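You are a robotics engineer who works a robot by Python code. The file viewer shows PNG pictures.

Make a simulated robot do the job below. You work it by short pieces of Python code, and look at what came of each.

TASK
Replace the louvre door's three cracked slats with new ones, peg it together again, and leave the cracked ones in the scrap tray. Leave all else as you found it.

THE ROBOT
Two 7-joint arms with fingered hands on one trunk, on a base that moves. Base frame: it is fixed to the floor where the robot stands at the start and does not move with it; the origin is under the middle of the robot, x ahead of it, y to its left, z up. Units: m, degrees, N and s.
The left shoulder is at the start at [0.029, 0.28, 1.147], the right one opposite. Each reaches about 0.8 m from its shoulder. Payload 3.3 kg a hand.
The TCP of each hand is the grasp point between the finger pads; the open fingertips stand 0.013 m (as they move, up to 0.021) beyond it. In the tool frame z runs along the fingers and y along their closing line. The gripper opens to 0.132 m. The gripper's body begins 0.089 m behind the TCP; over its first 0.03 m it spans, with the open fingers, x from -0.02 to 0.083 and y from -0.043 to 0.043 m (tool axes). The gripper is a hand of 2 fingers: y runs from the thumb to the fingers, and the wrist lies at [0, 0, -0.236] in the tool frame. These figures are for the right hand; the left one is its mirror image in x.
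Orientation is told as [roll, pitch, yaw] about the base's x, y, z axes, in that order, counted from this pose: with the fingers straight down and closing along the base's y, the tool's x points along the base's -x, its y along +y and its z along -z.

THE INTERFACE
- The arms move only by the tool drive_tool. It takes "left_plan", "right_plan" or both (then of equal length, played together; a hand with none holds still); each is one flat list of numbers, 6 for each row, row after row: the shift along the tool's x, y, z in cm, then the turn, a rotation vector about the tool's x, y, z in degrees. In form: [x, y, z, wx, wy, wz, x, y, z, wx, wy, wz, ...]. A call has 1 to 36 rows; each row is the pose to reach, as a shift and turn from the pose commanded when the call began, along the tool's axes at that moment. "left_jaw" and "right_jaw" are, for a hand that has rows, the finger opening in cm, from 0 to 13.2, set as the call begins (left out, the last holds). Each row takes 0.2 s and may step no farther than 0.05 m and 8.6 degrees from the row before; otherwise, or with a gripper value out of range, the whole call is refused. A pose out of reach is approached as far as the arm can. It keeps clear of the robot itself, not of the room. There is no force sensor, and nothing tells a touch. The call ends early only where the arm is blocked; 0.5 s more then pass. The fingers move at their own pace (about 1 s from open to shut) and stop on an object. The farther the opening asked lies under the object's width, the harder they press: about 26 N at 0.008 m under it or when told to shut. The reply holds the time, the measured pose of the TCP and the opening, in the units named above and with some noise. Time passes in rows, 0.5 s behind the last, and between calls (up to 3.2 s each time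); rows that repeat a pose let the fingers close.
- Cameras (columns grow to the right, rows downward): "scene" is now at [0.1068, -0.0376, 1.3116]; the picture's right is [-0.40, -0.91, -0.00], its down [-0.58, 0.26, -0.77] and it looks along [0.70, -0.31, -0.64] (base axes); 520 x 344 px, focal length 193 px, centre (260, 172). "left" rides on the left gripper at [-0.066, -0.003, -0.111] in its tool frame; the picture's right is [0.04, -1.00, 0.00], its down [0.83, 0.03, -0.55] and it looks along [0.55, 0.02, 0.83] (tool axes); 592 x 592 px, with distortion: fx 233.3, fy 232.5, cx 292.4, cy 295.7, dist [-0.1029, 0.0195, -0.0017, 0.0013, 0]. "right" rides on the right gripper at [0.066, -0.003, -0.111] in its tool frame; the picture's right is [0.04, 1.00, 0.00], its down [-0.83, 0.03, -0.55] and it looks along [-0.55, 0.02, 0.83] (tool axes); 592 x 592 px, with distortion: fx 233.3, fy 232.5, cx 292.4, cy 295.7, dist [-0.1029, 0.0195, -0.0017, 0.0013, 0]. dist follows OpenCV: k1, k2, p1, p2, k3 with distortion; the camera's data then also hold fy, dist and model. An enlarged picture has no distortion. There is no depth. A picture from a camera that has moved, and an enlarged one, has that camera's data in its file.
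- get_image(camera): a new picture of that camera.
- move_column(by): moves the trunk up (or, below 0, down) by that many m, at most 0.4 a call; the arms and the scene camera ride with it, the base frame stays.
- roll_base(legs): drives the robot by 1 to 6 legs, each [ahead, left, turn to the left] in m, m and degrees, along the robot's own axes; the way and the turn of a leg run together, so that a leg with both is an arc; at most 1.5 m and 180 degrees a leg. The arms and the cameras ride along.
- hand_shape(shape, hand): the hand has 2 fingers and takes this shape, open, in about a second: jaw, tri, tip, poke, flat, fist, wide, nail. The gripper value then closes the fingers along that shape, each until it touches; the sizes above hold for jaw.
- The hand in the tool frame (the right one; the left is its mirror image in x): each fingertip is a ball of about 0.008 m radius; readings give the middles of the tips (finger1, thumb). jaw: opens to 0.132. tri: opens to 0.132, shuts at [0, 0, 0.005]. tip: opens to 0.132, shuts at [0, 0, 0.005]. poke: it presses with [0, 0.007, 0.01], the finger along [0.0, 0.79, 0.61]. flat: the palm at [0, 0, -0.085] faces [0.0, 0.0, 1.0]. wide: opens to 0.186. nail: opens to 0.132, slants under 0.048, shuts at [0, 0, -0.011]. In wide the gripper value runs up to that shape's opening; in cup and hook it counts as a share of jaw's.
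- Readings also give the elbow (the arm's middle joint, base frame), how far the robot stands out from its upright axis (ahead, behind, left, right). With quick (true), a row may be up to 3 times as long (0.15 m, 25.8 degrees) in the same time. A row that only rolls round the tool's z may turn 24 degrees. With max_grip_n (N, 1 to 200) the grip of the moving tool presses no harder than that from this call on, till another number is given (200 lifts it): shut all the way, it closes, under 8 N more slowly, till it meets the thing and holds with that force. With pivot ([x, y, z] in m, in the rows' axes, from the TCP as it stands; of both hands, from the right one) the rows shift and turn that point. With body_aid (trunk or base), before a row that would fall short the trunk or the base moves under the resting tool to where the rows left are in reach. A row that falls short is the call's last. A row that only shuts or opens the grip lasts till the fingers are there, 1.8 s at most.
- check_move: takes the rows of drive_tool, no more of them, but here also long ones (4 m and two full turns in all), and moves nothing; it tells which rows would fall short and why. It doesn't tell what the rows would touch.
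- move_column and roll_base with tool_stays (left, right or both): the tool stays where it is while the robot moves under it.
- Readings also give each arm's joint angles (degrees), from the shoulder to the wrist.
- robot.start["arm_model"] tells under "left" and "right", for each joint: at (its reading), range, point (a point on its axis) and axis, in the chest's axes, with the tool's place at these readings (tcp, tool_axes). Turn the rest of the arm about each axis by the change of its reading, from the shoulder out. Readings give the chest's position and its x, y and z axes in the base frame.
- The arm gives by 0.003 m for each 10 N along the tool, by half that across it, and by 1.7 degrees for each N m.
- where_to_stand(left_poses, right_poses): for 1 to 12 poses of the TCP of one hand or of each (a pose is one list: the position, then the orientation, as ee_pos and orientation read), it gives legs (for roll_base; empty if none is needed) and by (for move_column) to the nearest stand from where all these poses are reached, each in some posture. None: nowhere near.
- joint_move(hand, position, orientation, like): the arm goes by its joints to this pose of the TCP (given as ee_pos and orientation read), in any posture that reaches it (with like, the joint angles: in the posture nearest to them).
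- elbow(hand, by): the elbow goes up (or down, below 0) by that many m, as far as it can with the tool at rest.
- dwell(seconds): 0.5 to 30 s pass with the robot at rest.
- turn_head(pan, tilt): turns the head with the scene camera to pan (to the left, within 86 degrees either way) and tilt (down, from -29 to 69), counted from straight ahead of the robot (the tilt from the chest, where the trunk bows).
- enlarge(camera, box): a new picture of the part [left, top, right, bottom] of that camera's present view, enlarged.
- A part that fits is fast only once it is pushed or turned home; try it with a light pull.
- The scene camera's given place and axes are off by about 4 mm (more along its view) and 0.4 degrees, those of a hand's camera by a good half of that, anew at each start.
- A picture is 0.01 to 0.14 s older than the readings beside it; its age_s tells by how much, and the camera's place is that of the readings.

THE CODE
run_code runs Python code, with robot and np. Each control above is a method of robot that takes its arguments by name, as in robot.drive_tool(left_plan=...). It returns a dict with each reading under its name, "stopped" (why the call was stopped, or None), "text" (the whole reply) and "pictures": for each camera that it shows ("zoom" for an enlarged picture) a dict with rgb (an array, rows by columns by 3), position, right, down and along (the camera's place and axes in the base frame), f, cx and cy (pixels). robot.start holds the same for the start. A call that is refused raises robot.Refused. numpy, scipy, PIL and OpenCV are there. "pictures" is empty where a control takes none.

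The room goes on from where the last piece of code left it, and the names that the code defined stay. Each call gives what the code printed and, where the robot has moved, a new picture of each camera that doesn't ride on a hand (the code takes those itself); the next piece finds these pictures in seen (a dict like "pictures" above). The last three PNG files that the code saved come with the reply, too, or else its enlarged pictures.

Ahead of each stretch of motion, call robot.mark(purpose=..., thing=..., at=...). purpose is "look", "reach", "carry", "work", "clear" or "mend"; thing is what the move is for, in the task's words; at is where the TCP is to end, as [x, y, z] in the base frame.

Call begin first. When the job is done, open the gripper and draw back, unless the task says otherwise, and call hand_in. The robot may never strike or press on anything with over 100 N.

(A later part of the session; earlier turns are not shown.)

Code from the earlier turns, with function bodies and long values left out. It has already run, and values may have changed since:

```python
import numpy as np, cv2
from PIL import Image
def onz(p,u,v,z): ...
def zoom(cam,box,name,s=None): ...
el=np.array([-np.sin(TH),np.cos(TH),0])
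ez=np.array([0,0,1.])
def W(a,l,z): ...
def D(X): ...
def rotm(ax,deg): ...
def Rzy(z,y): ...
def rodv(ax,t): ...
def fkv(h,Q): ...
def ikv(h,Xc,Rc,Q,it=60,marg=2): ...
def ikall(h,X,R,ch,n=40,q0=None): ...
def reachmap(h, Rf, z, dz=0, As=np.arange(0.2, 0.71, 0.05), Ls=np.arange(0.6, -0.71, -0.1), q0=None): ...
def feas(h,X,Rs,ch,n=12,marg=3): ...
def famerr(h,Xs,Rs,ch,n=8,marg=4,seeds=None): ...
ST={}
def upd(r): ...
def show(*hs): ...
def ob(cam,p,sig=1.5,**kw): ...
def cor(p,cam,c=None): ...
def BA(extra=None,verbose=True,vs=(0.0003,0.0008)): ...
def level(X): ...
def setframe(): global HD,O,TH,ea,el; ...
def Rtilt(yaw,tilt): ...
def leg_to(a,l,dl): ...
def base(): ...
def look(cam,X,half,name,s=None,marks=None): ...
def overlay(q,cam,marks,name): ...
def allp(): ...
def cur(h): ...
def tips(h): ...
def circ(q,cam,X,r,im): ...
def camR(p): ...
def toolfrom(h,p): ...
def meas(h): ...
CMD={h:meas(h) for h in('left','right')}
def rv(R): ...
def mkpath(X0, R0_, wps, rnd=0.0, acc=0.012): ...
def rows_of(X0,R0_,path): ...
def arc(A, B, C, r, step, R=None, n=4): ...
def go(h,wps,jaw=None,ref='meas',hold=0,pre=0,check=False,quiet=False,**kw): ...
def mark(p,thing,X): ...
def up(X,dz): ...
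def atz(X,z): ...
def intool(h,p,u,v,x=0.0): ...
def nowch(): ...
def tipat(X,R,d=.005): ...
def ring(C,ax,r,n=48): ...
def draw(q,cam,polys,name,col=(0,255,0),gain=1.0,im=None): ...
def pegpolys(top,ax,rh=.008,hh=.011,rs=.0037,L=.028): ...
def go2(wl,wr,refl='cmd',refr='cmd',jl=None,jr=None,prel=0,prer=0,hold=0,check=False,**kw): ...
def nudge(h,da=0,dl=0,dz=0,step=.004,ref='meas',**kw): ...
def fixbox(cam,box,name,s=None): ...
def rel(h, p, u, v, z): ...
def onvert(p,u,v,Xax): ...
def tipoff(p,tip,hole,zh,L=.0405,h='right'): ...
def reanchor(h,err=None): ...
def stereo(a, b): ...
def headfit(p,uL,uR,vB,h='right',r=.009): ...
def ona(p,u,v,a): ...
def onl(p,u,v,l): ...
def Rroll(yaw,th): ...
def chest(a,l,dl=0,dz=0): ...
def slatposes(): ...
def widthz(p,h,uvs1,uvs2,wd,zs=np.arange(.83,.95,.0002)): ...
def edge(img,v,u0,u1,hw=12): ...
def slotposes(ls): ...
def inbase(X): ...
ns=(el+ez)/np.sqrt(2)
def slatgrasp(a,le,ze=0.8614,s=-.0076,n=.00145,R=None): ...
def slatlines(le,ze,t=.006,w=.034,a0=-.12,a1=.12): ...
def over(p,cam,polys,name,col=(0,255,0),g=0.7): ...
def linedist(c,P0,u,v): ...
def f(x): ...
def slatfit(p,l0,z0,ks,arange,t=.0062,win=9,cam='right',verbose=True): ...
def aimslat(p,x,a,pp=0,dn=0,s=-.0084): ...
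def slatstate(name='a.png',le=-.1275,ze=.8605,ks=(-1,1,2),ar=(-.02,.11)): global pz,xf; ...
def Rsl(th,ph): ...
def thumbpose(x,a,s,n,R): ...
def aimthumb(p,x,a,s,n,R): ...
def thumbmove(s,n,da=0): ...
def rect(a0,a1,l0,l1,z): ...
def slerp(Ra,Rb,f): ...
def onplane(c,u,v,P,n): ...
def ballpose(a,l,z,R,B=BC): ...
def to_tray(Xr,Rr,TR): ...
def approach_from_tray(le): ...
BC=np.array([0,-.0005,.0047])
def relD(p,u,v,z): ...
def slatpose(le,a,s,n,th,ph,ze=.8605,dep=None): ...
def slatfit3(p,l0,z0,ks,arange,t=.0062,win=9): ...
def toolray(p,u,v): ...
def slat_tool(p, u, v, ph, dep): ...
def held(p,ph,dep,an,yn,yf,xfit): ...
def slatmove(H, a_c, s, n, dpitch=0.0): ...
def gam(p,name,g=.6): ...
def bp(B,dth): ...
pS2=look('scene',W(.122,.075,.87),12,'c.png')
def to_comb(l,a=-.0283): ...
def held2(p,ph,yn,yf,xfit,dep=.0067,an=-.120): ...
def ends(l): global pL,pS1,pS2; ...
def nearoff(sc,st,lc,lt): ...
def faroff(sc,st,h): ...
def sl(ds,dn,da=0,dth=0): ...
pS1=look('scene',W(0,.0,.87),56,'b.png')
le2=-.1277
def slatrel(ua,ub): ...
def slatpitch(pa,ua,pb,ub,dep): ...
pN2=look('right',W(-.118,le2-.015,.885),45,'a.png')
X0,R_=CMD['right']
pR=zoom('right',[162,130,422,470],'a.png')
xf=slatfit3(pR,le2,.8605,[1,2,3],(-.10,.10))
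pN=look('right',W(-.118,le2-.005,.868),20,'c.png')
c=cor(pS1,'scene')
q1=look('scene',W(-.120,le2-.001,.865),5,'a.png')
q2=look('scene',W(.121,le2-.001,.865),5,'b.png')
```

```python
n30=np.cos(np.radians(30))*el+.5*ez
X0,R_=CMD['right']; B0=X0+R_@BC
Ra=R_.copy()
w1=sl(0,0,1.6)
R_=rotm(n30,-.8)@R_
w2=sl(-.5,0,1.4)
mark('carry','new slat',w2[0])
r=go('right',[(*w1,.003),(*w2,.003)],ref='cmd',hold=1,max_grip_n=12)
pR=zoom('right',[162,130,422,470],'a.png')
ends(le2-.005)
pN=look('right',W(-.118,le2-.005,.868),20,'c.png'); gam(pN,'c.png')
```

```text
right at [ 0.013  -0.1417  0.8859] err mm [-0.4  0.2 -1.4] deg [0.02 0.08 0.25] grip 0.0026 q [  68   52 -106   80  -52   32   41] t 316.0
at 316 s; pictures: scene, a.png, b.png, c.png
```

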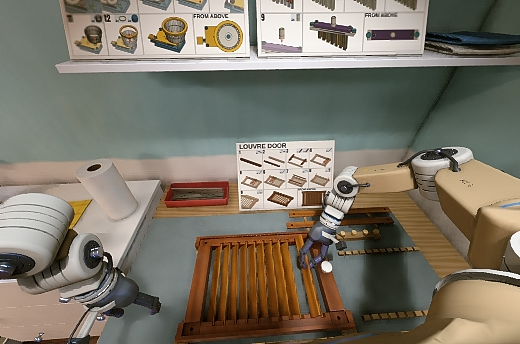

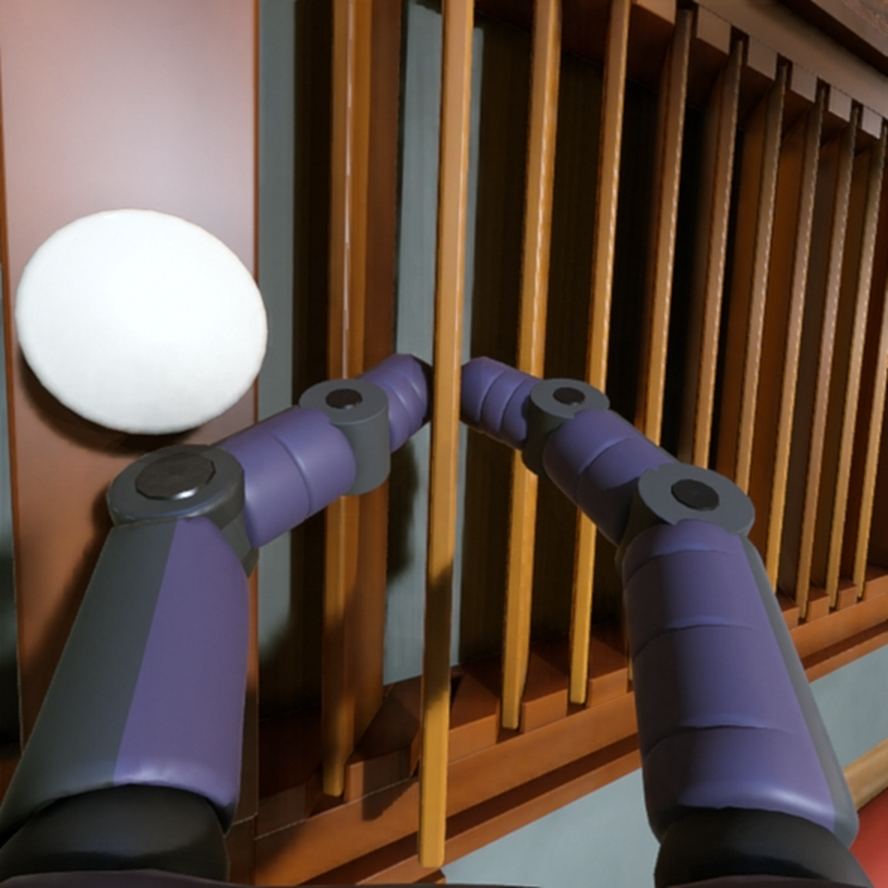

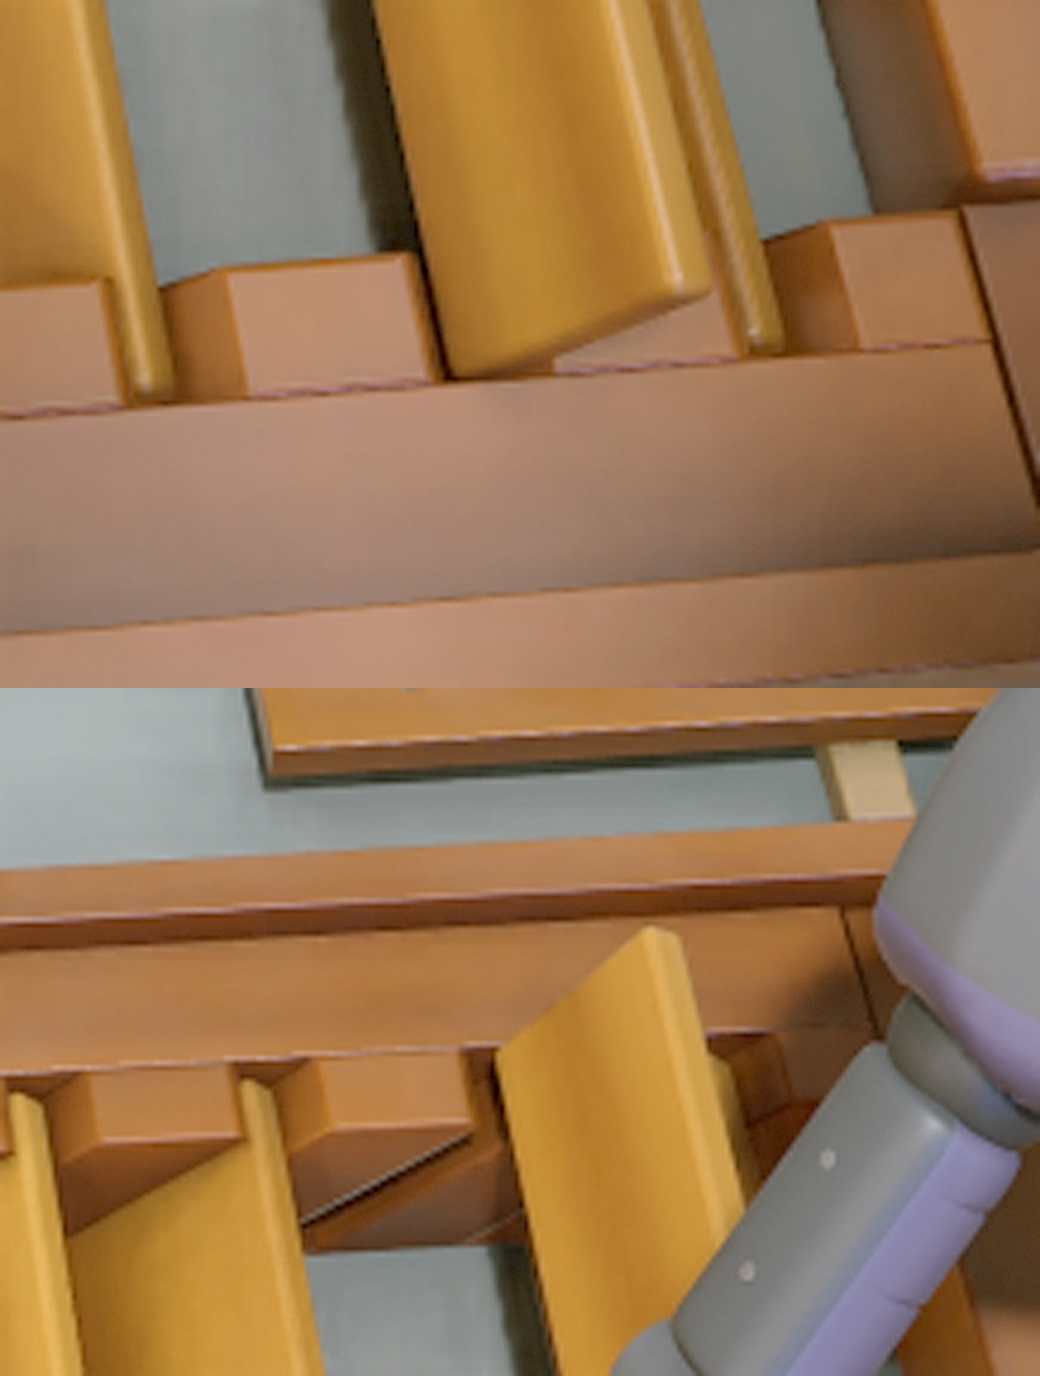

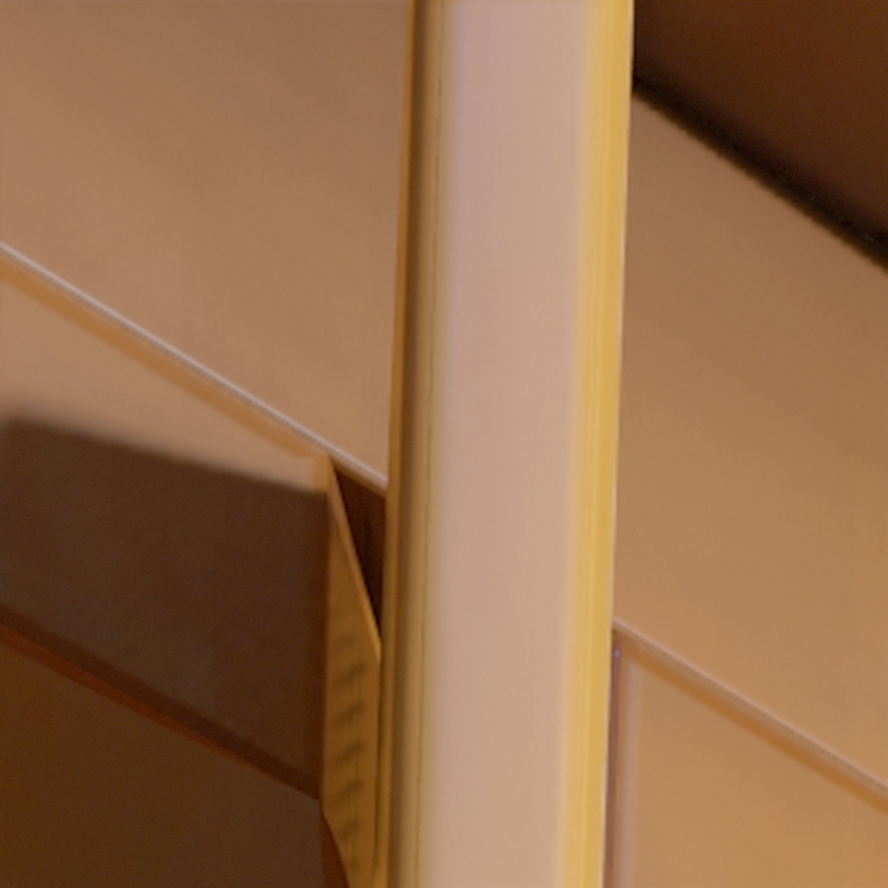

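```python
c=cor(pS1,'scene')
for h in (-6,-4,-2,0,2):
    d=(D(onz(c,448,368,.864+h*1e-3))-D(onz(c,437,382,.864)))*1e3; print(h,'near corner-tip',d.round(1),' s,n',((d[2]-d[1])/2**.5).round(1),((d[2]+d[1])/2**.5).round(1))
    faroff((497,365),(466,361),h)
```

```text
-6 near corner-tip [ 2.3 -2.7 -6. ]  s,n -2.3 -6.2
far corner-tip [ 2.7 -5.3 -6. ]  s,n -0.5 -8.0
-4 near corner-tip [ 1.9 -2.3 -4. ]  s,n -1.2 -4.4
far corner-tip [ 1.5 -4.8 -4. ]  s,n 0.6 -6.2
-2 near corner-tip [ 1.4 -1.8 -2. ]  s,n -0.1 -2.7
far corner-tip [ 0.4 -4.4 -2. ]  s,n 1.7 -4.5
0 near corner-tip [ 1.  -1.3  0. ]  s,n 1.0 -1.0
far corner-tip [-0.8 -3.9  0. ]  s,n 2.8 -2.8
2 near corner-tip [ 0.6 -0.9  2. ]  s,n 2.0 0.8
far corner-tip [-2.  -3.4  2. ]  s,n 3.8 -1.0
at 316 s; pictures: none, as the robot has not moved
```

```python
X0,R_=CMD['right']; B0=X0+R_@BC
R_=rotm(n30,.35)@R_
w1=sl(-3,0,-.2); w2=sl(-11.5,0,-.2,2)
mark('carry','new slat',w2[0])
r=go('right',[(*w1,.003),(*w2,.003)],ref='cmd',hold=1,max_grip_n=12)
pR=zoom('right',[162,130,422,470],'a.png')
ends(le2-.005)
pN=look('right',W(-.118,le2-.005,.868),20,'c.png'); gam(pN,'c.png')
```

```text
right at [ 0.0139 -0.1372  0.8806] err mm [ 0.7 -3.3  1.4] deg [-0.33  0.03 -0.04] grip 0.0026 q [  66   51 -106   78  -51   34   40] t 317.2
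at 317 s; pictures: scene, a.png, b.png, c.png
```

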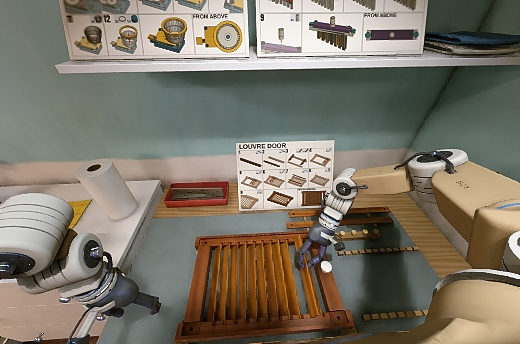

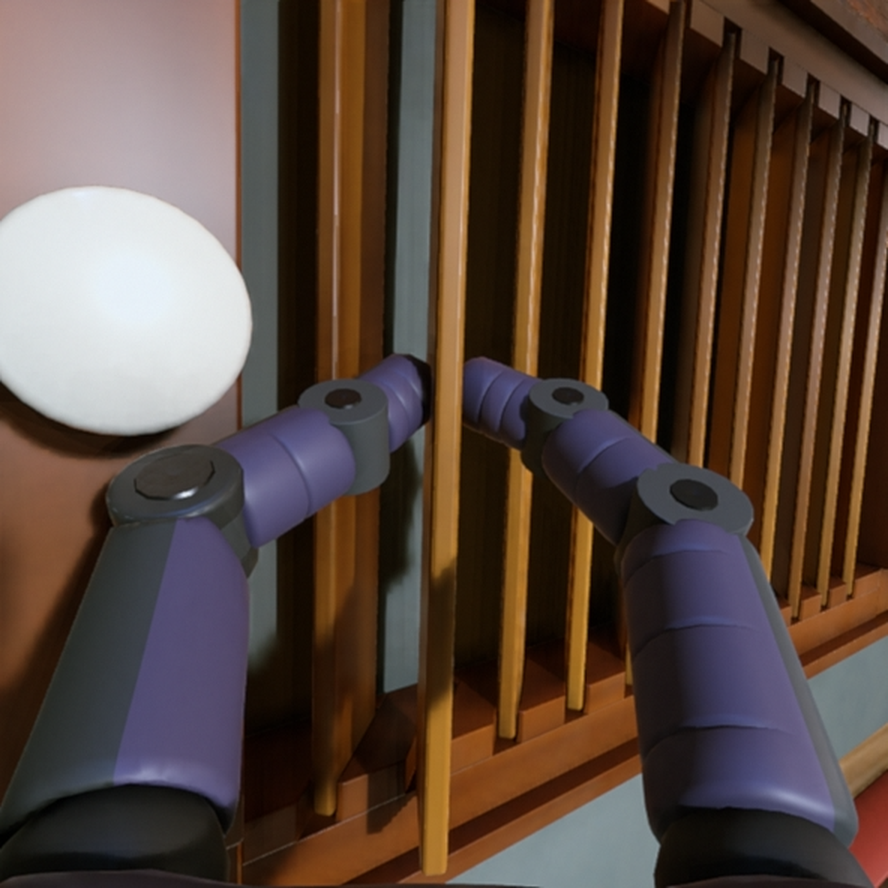

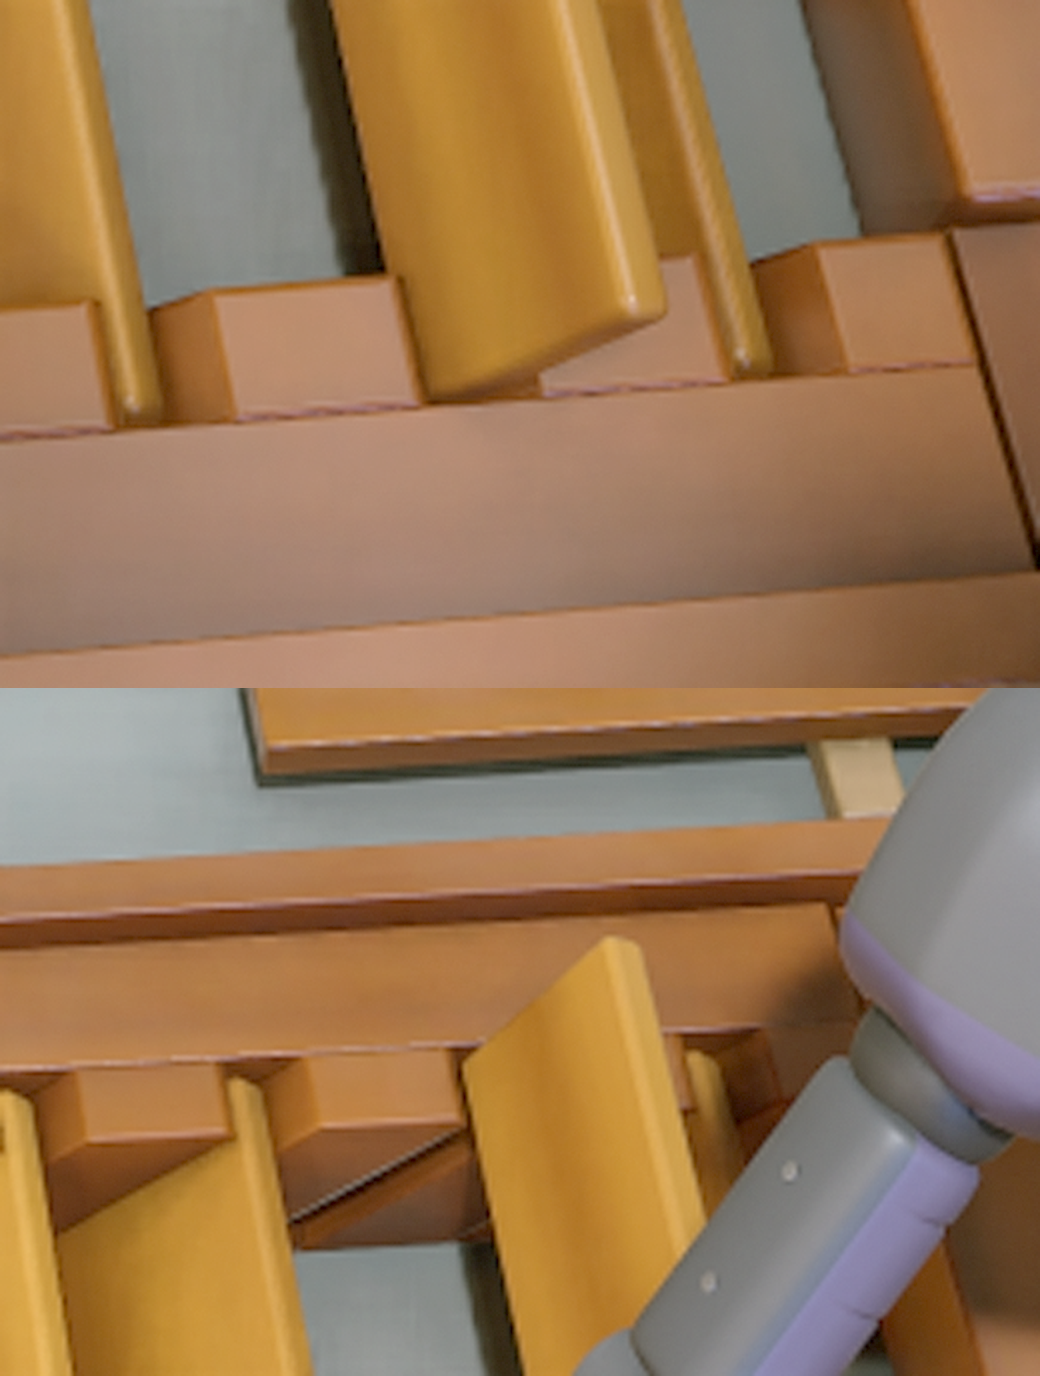

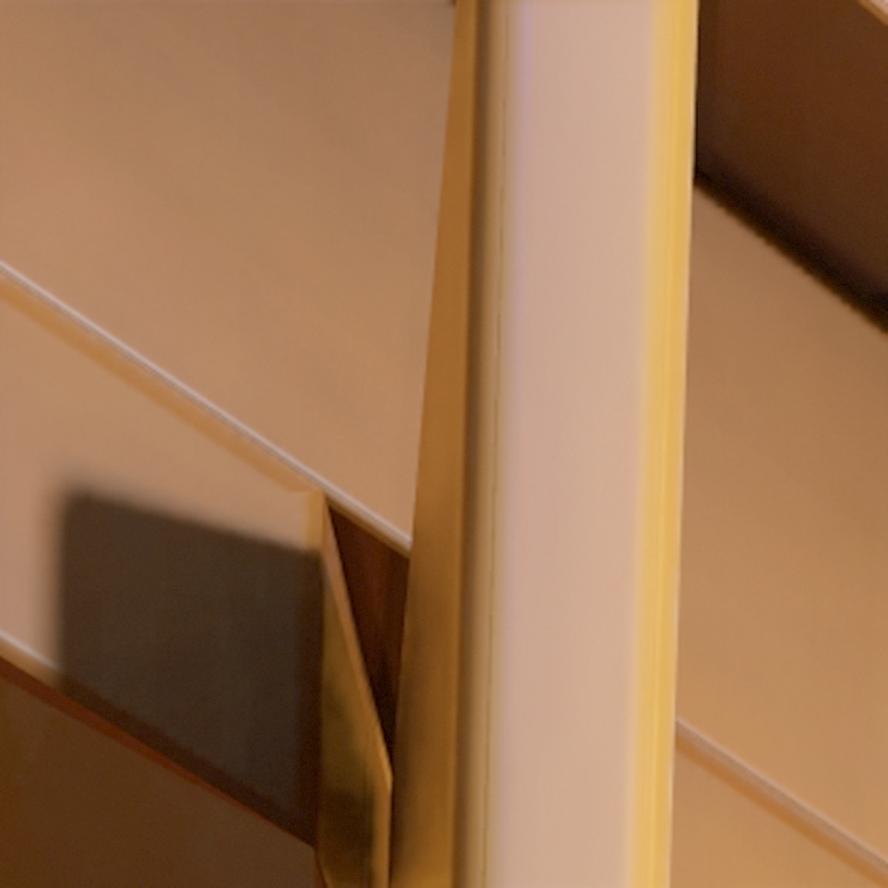

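```python
pN2=look('right',W(-.118,le2-.005,.870),40,'a.png'); gam(pN2,'a.png')
pF=look('right',W(.118,le2-.003,.862),18,'b.png'); gam(pF,'b.png')
q1=look('scene',W(-.120,le2+.001,.865),5,'c.png'); q2=look('scene',W(.121,le2+.001,.865),5,'c.png')
A=np.vstack([q1['rgb'][130:474,260:780],q2['rgb'][170:514,260:780]])
Image.fromarray((np.clip((A/255.)**.6,0,1)*255).astype(np.uint8)).resize((1040,1376),Image.BICUBIC).save('c.png')
print(ST['right_grip_width'],D(meas('right')[0]),D(CMD['right'][0]))
```

```text
0.0026 [ 0.0139 -0.1372  0.8806] [ 0.0132 -0.1339  0.8792]
at 317 s; pictures: a.png, b.png, c.png
```

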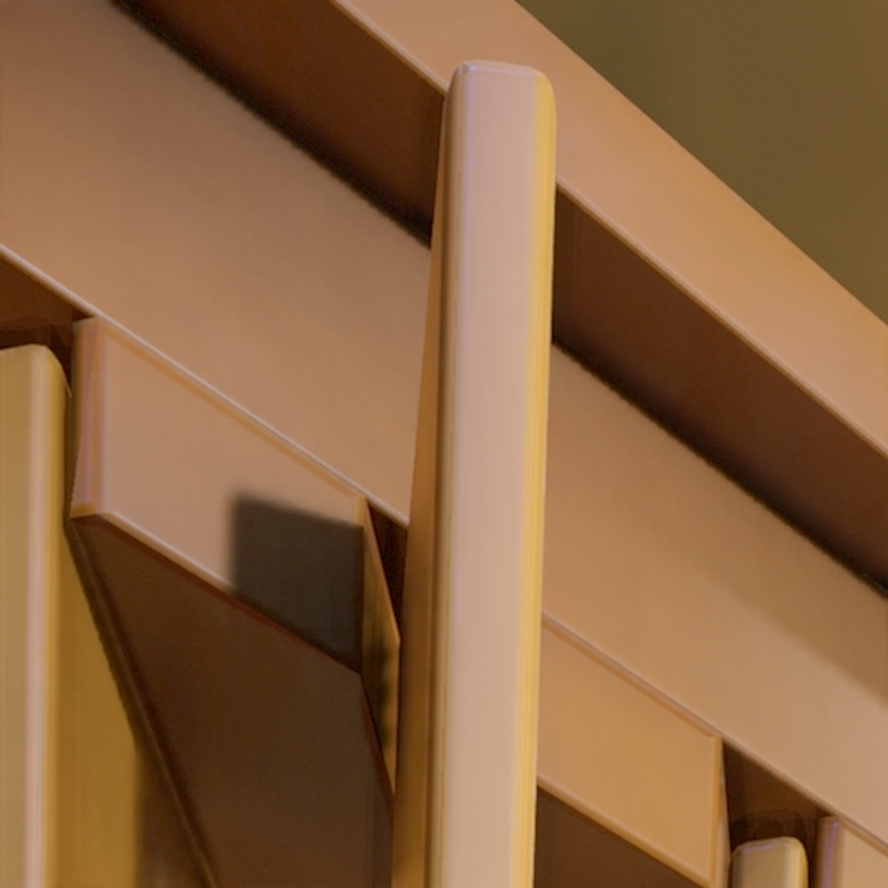

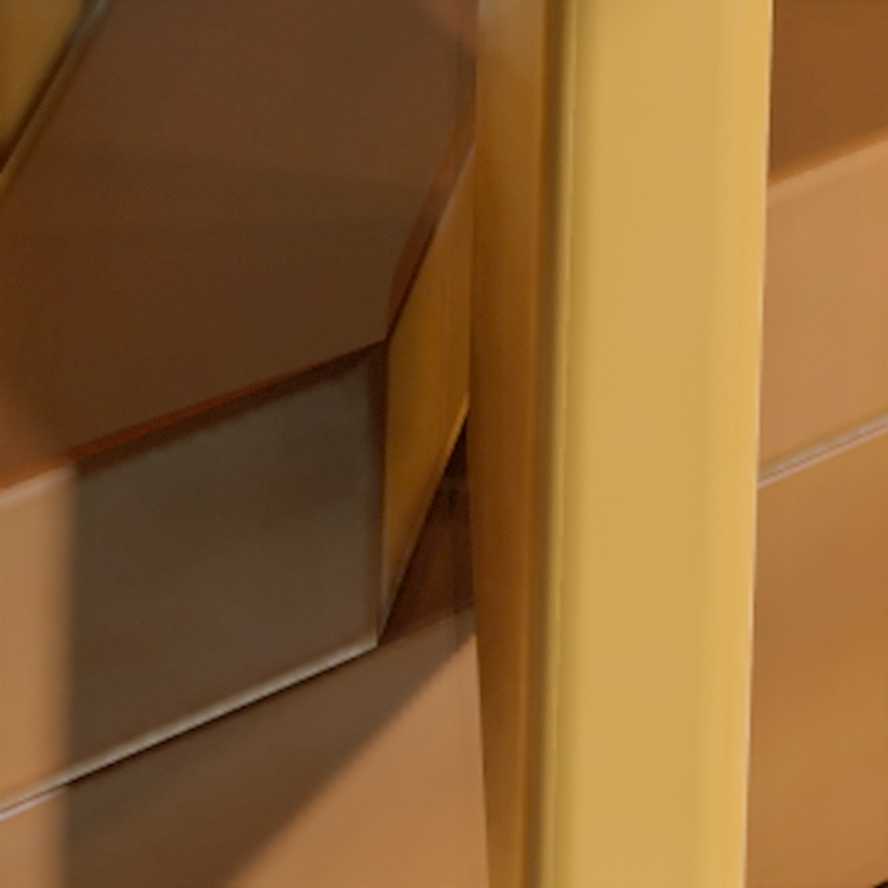

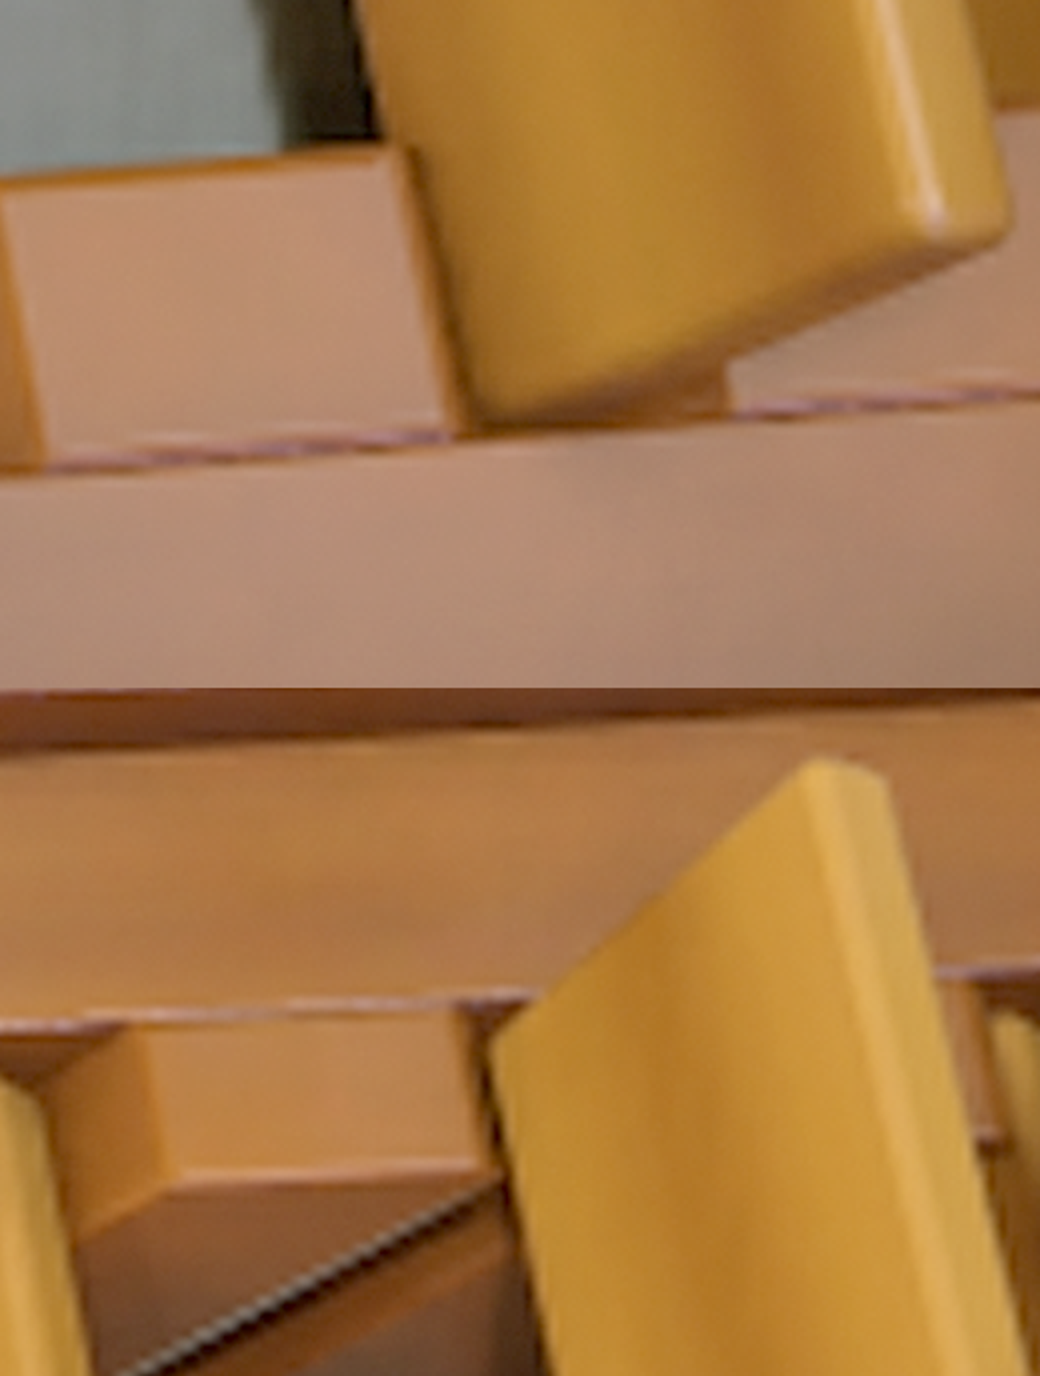

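```python
cN=cor(pN2,'right'); cF=cor(pF,'right')
for nm,c,a,pts in (('near',cN,-.1201,[(367,498),(400,640),(545,615),(100,318),(724,737),(820,817)]),('far',cF,.1221,[(380,640),(468,395)])):
    print(nm,[D(ona(c,u,v,a)).round(4) for u,v in pts])
print('front',[D(ona(cN,u,v,-.1095)).round(4) for u,v in [(360,672),(392,820),(100,515),(72,518),(200,850)]],[D(ona(cF,u,v,.1115)).round(4) for u,v in [(387,340),(473,150)]])
# slat's top corners by scene + right
c1=cor(q1,'scene'); c2=cor(q2,'scene')
f1=lambda u,v:(260+u/2,130+v/2); f2=lambda u,v:(260+u/2,170+(v-688)/2)
print('scene near: tip',D(onz(c1,*f1(462,436),.864)),'tooth',D(onz(c1,*f1(732,415),.864)))
print('near top corner (upper face)',D(ona(c1,*f1(925,225),-.1188)),'bottom',D(ona(c1,*f1(478,410),-.1188)))
print('scene far: tip',D(onz(c2,*f2(466,1012),.864)))
for a in (.1205,.121,.1215): print('far top (upper face)',D(ona(c2,*f2(806,765),a)),'bottom',D(ona(c2,*f2(490,1045),a)))
```

```text
near [array([-0.8094,  0.2152,  0.8628]), array([-0.8085,  0.2221,  0.8557]), array([-0.8075,  0.2291,  0.8629]), array([-0.8119,  0.1969,  0.8628]), array([-0.8053,  0.245 ,  0.8629]), array([-0.8039,  0.2553,  0.8619])]
far [array([-0.5695,  0.1821,  0.8643]), array([-0.5684,  0.19  ,  0.856 ])]
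front [array([-0.799 ,  0.2134,  0.8631]), array([-0.7979,  0.221 ,  0.8547]), array([-0.8014,  0.1956,  0.863 ]), array([-0.8016,  0.1943,  0.8618]), array([-0.7993,  0.2113,  0.8445])] [array([-0.58  ,  0.1833,  0.8647]), array([-0.5791,  0.1902,  0.858 ])]
scene near: tip [-0.1201 -0.1235  0.864 ] tooth [-0.1201 -0.1353  0.864 ]
near top corner (upper face) [-0.8089  0.2094  0.8857] bottom [-0.8068  0.2243  0.862 ]
scene far: tip [ 0.1216 -0.1239  0.864 ]
far top (upper face) [-0.5719  0.1763  0.8898] bottom [-0.5699  0.1911  0.8622]
far top (upper face) [-0.5714  0.176   0.889 ] bottom [-0.5694  0.1909  0.8613]
far top (upper face) [-0.571   0.1757  0.8882] bottom [-0.5689  0.1906  0.8605]
at 317 s; pictures: none, as the robot has not moved
```

```python
w1=sl(-5.5,0.3,-.2,1); w2=sl(-4.5,-2.0,-.2,-2)
mark('mend','new slat',w2[0])
r=go('right',[(*w1,.003),(*w2,.002)],ref='cmd',hold=1,max_grip_n=12)
def chk():
    global pR,pN2,pF,q1,q2
    pR=zoom('right',[162,130,422,470],'a.png')
    pN2=look('right',W(-.118,le2-.005,.870),40,'b.png'); pF=look('right',W(.118,le2-.003,.862),30,'b.png')
    Image.fromarray((np.clip((np.hstack([pN2['rgb'],pF['rgb']])/255.)**.6,0,1)*255).astype(np.uint8)).save('b.png')
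    q1=look('scene',W(-.120,le2+.001,.865),5,'c.png'); q2=look('scene',W(.121,le2+.001,.865),5,'c.png')
    A=np.vstack([q1['rgb'][130:474,260:780],q2['rgb'][170:514,260:780]])
    Image.fromarray((np.clip((A/255.)**.6,0,1)*255).astype(np.uint8)).resize((1040,1376),Image.BICUBIC).save('c.png')
chk()
```

```text
right at [ 0.0158 -0.1397  0.8829] err mm [2.6 0.3 0. ] deg [ 0.22 -0.31 -0.2 ] grip 0.0019 q [  68   51 -106   80  -53   30   42] t 318.8
at 319 s; pictures: scene, a.png, b.png, c.png
```

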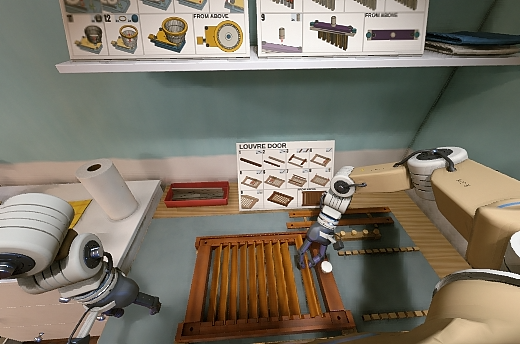

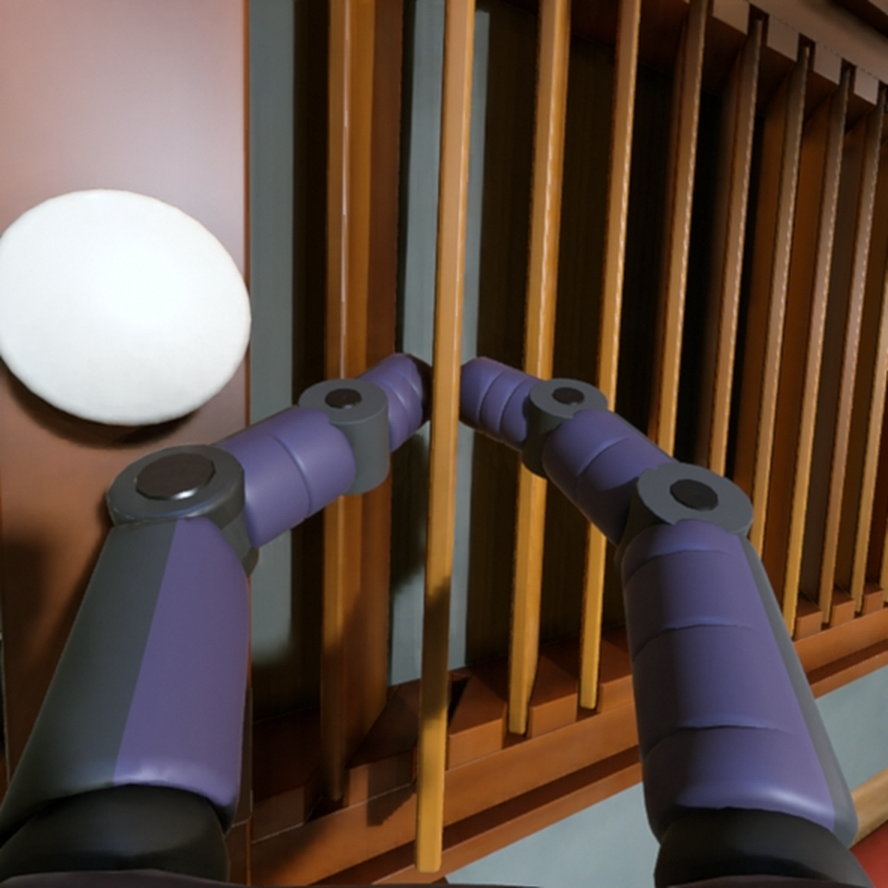

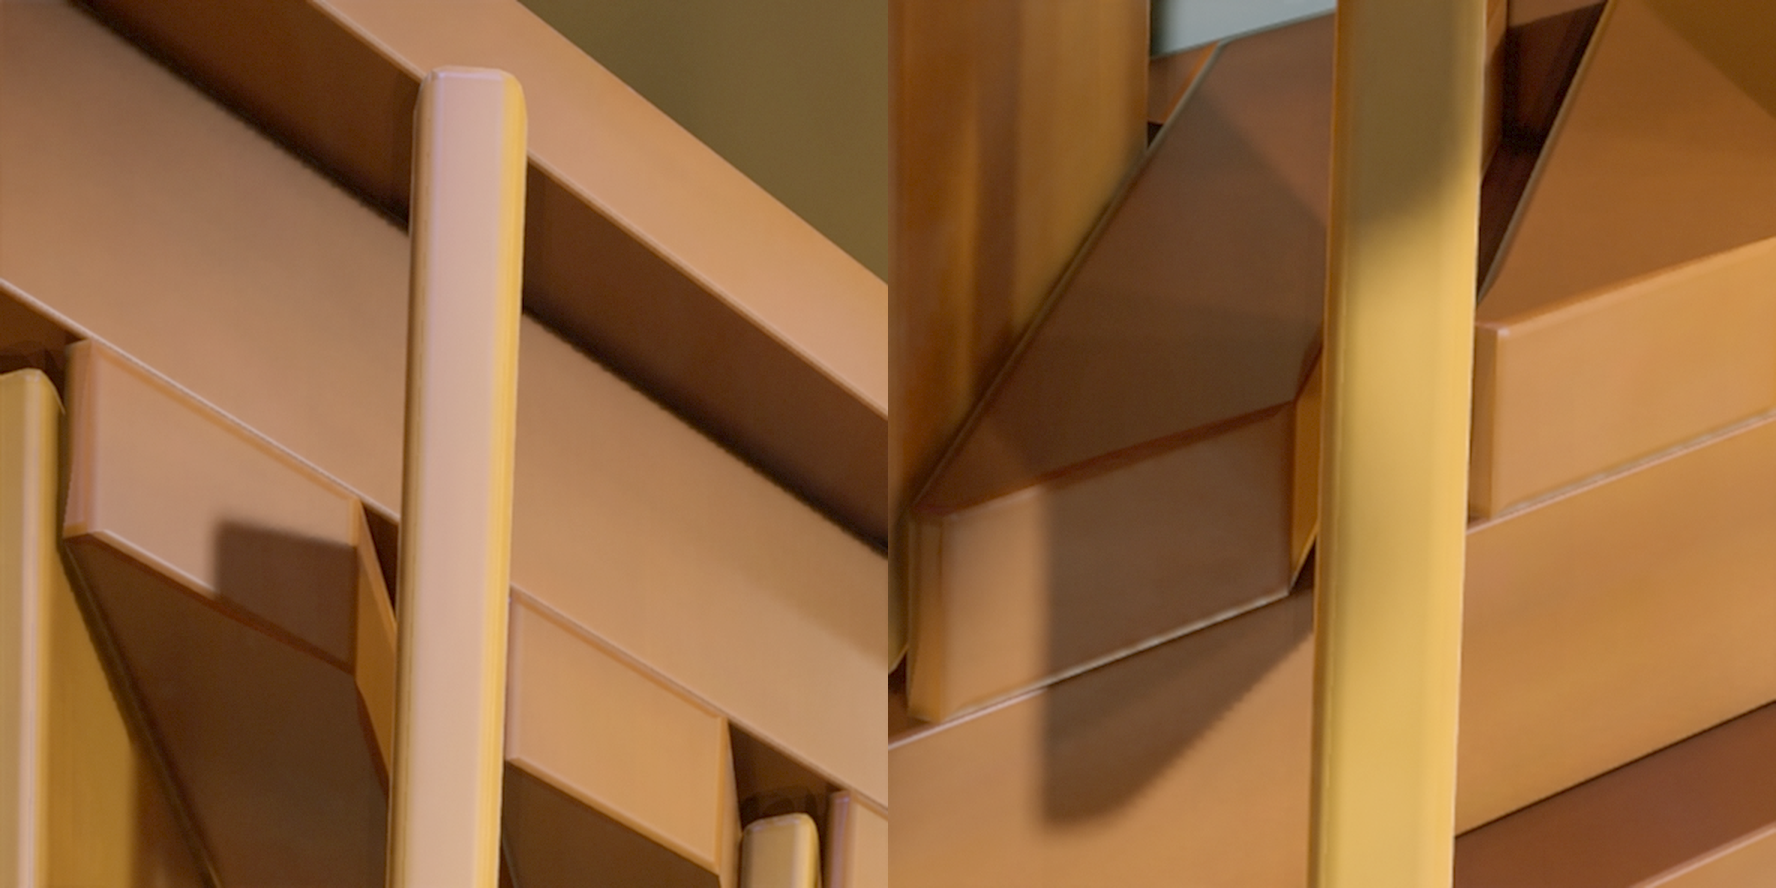

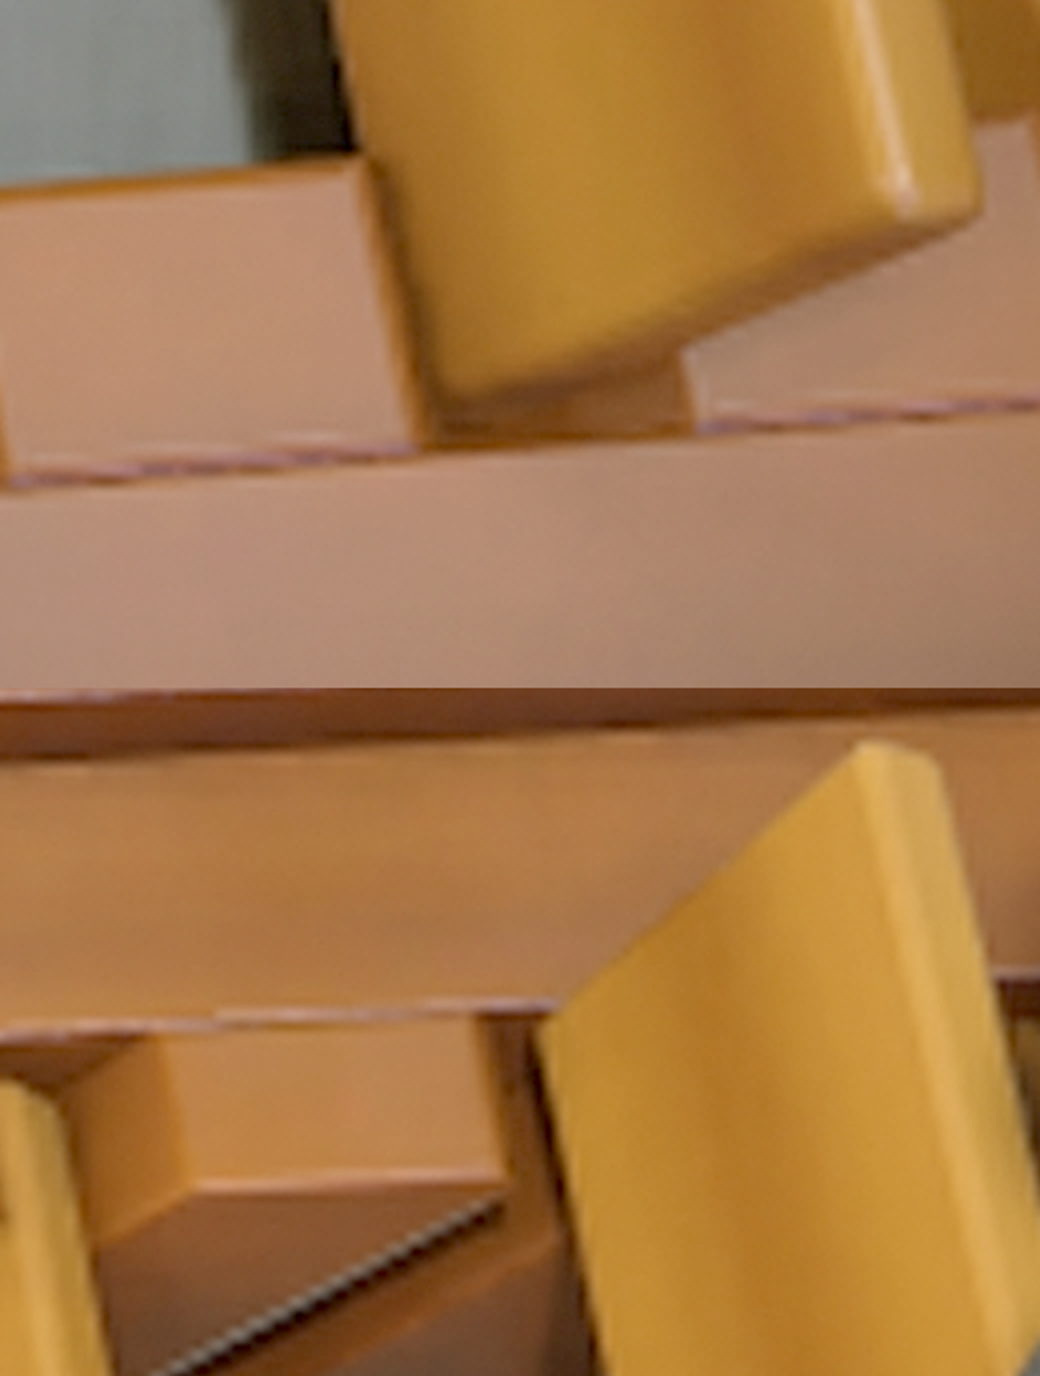

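```python
R_=rotm(ns,1.15)@R_
w1=sl(-4.0,-3.9,-.8,2); w2=sl(-9.5,-4.1,-.8,2)
mark('carry','new slat',w2[0])
r=go('right',[(*w1,.002,2),(*w2,.002)],ref='cmd',hold=1,max_grip_n=12)
chk()
```

```text
right at [ 0.0141 -0.1389  0.8776] err mm [ 1.4 -0.7 -0. ] deg [-0.16  0.07  0.08] grip 0.002 q [  66   50 -107   76  -52   35   38] t 320.2
at 320 s; pictures: scene, a.png, b.png, c.png
```

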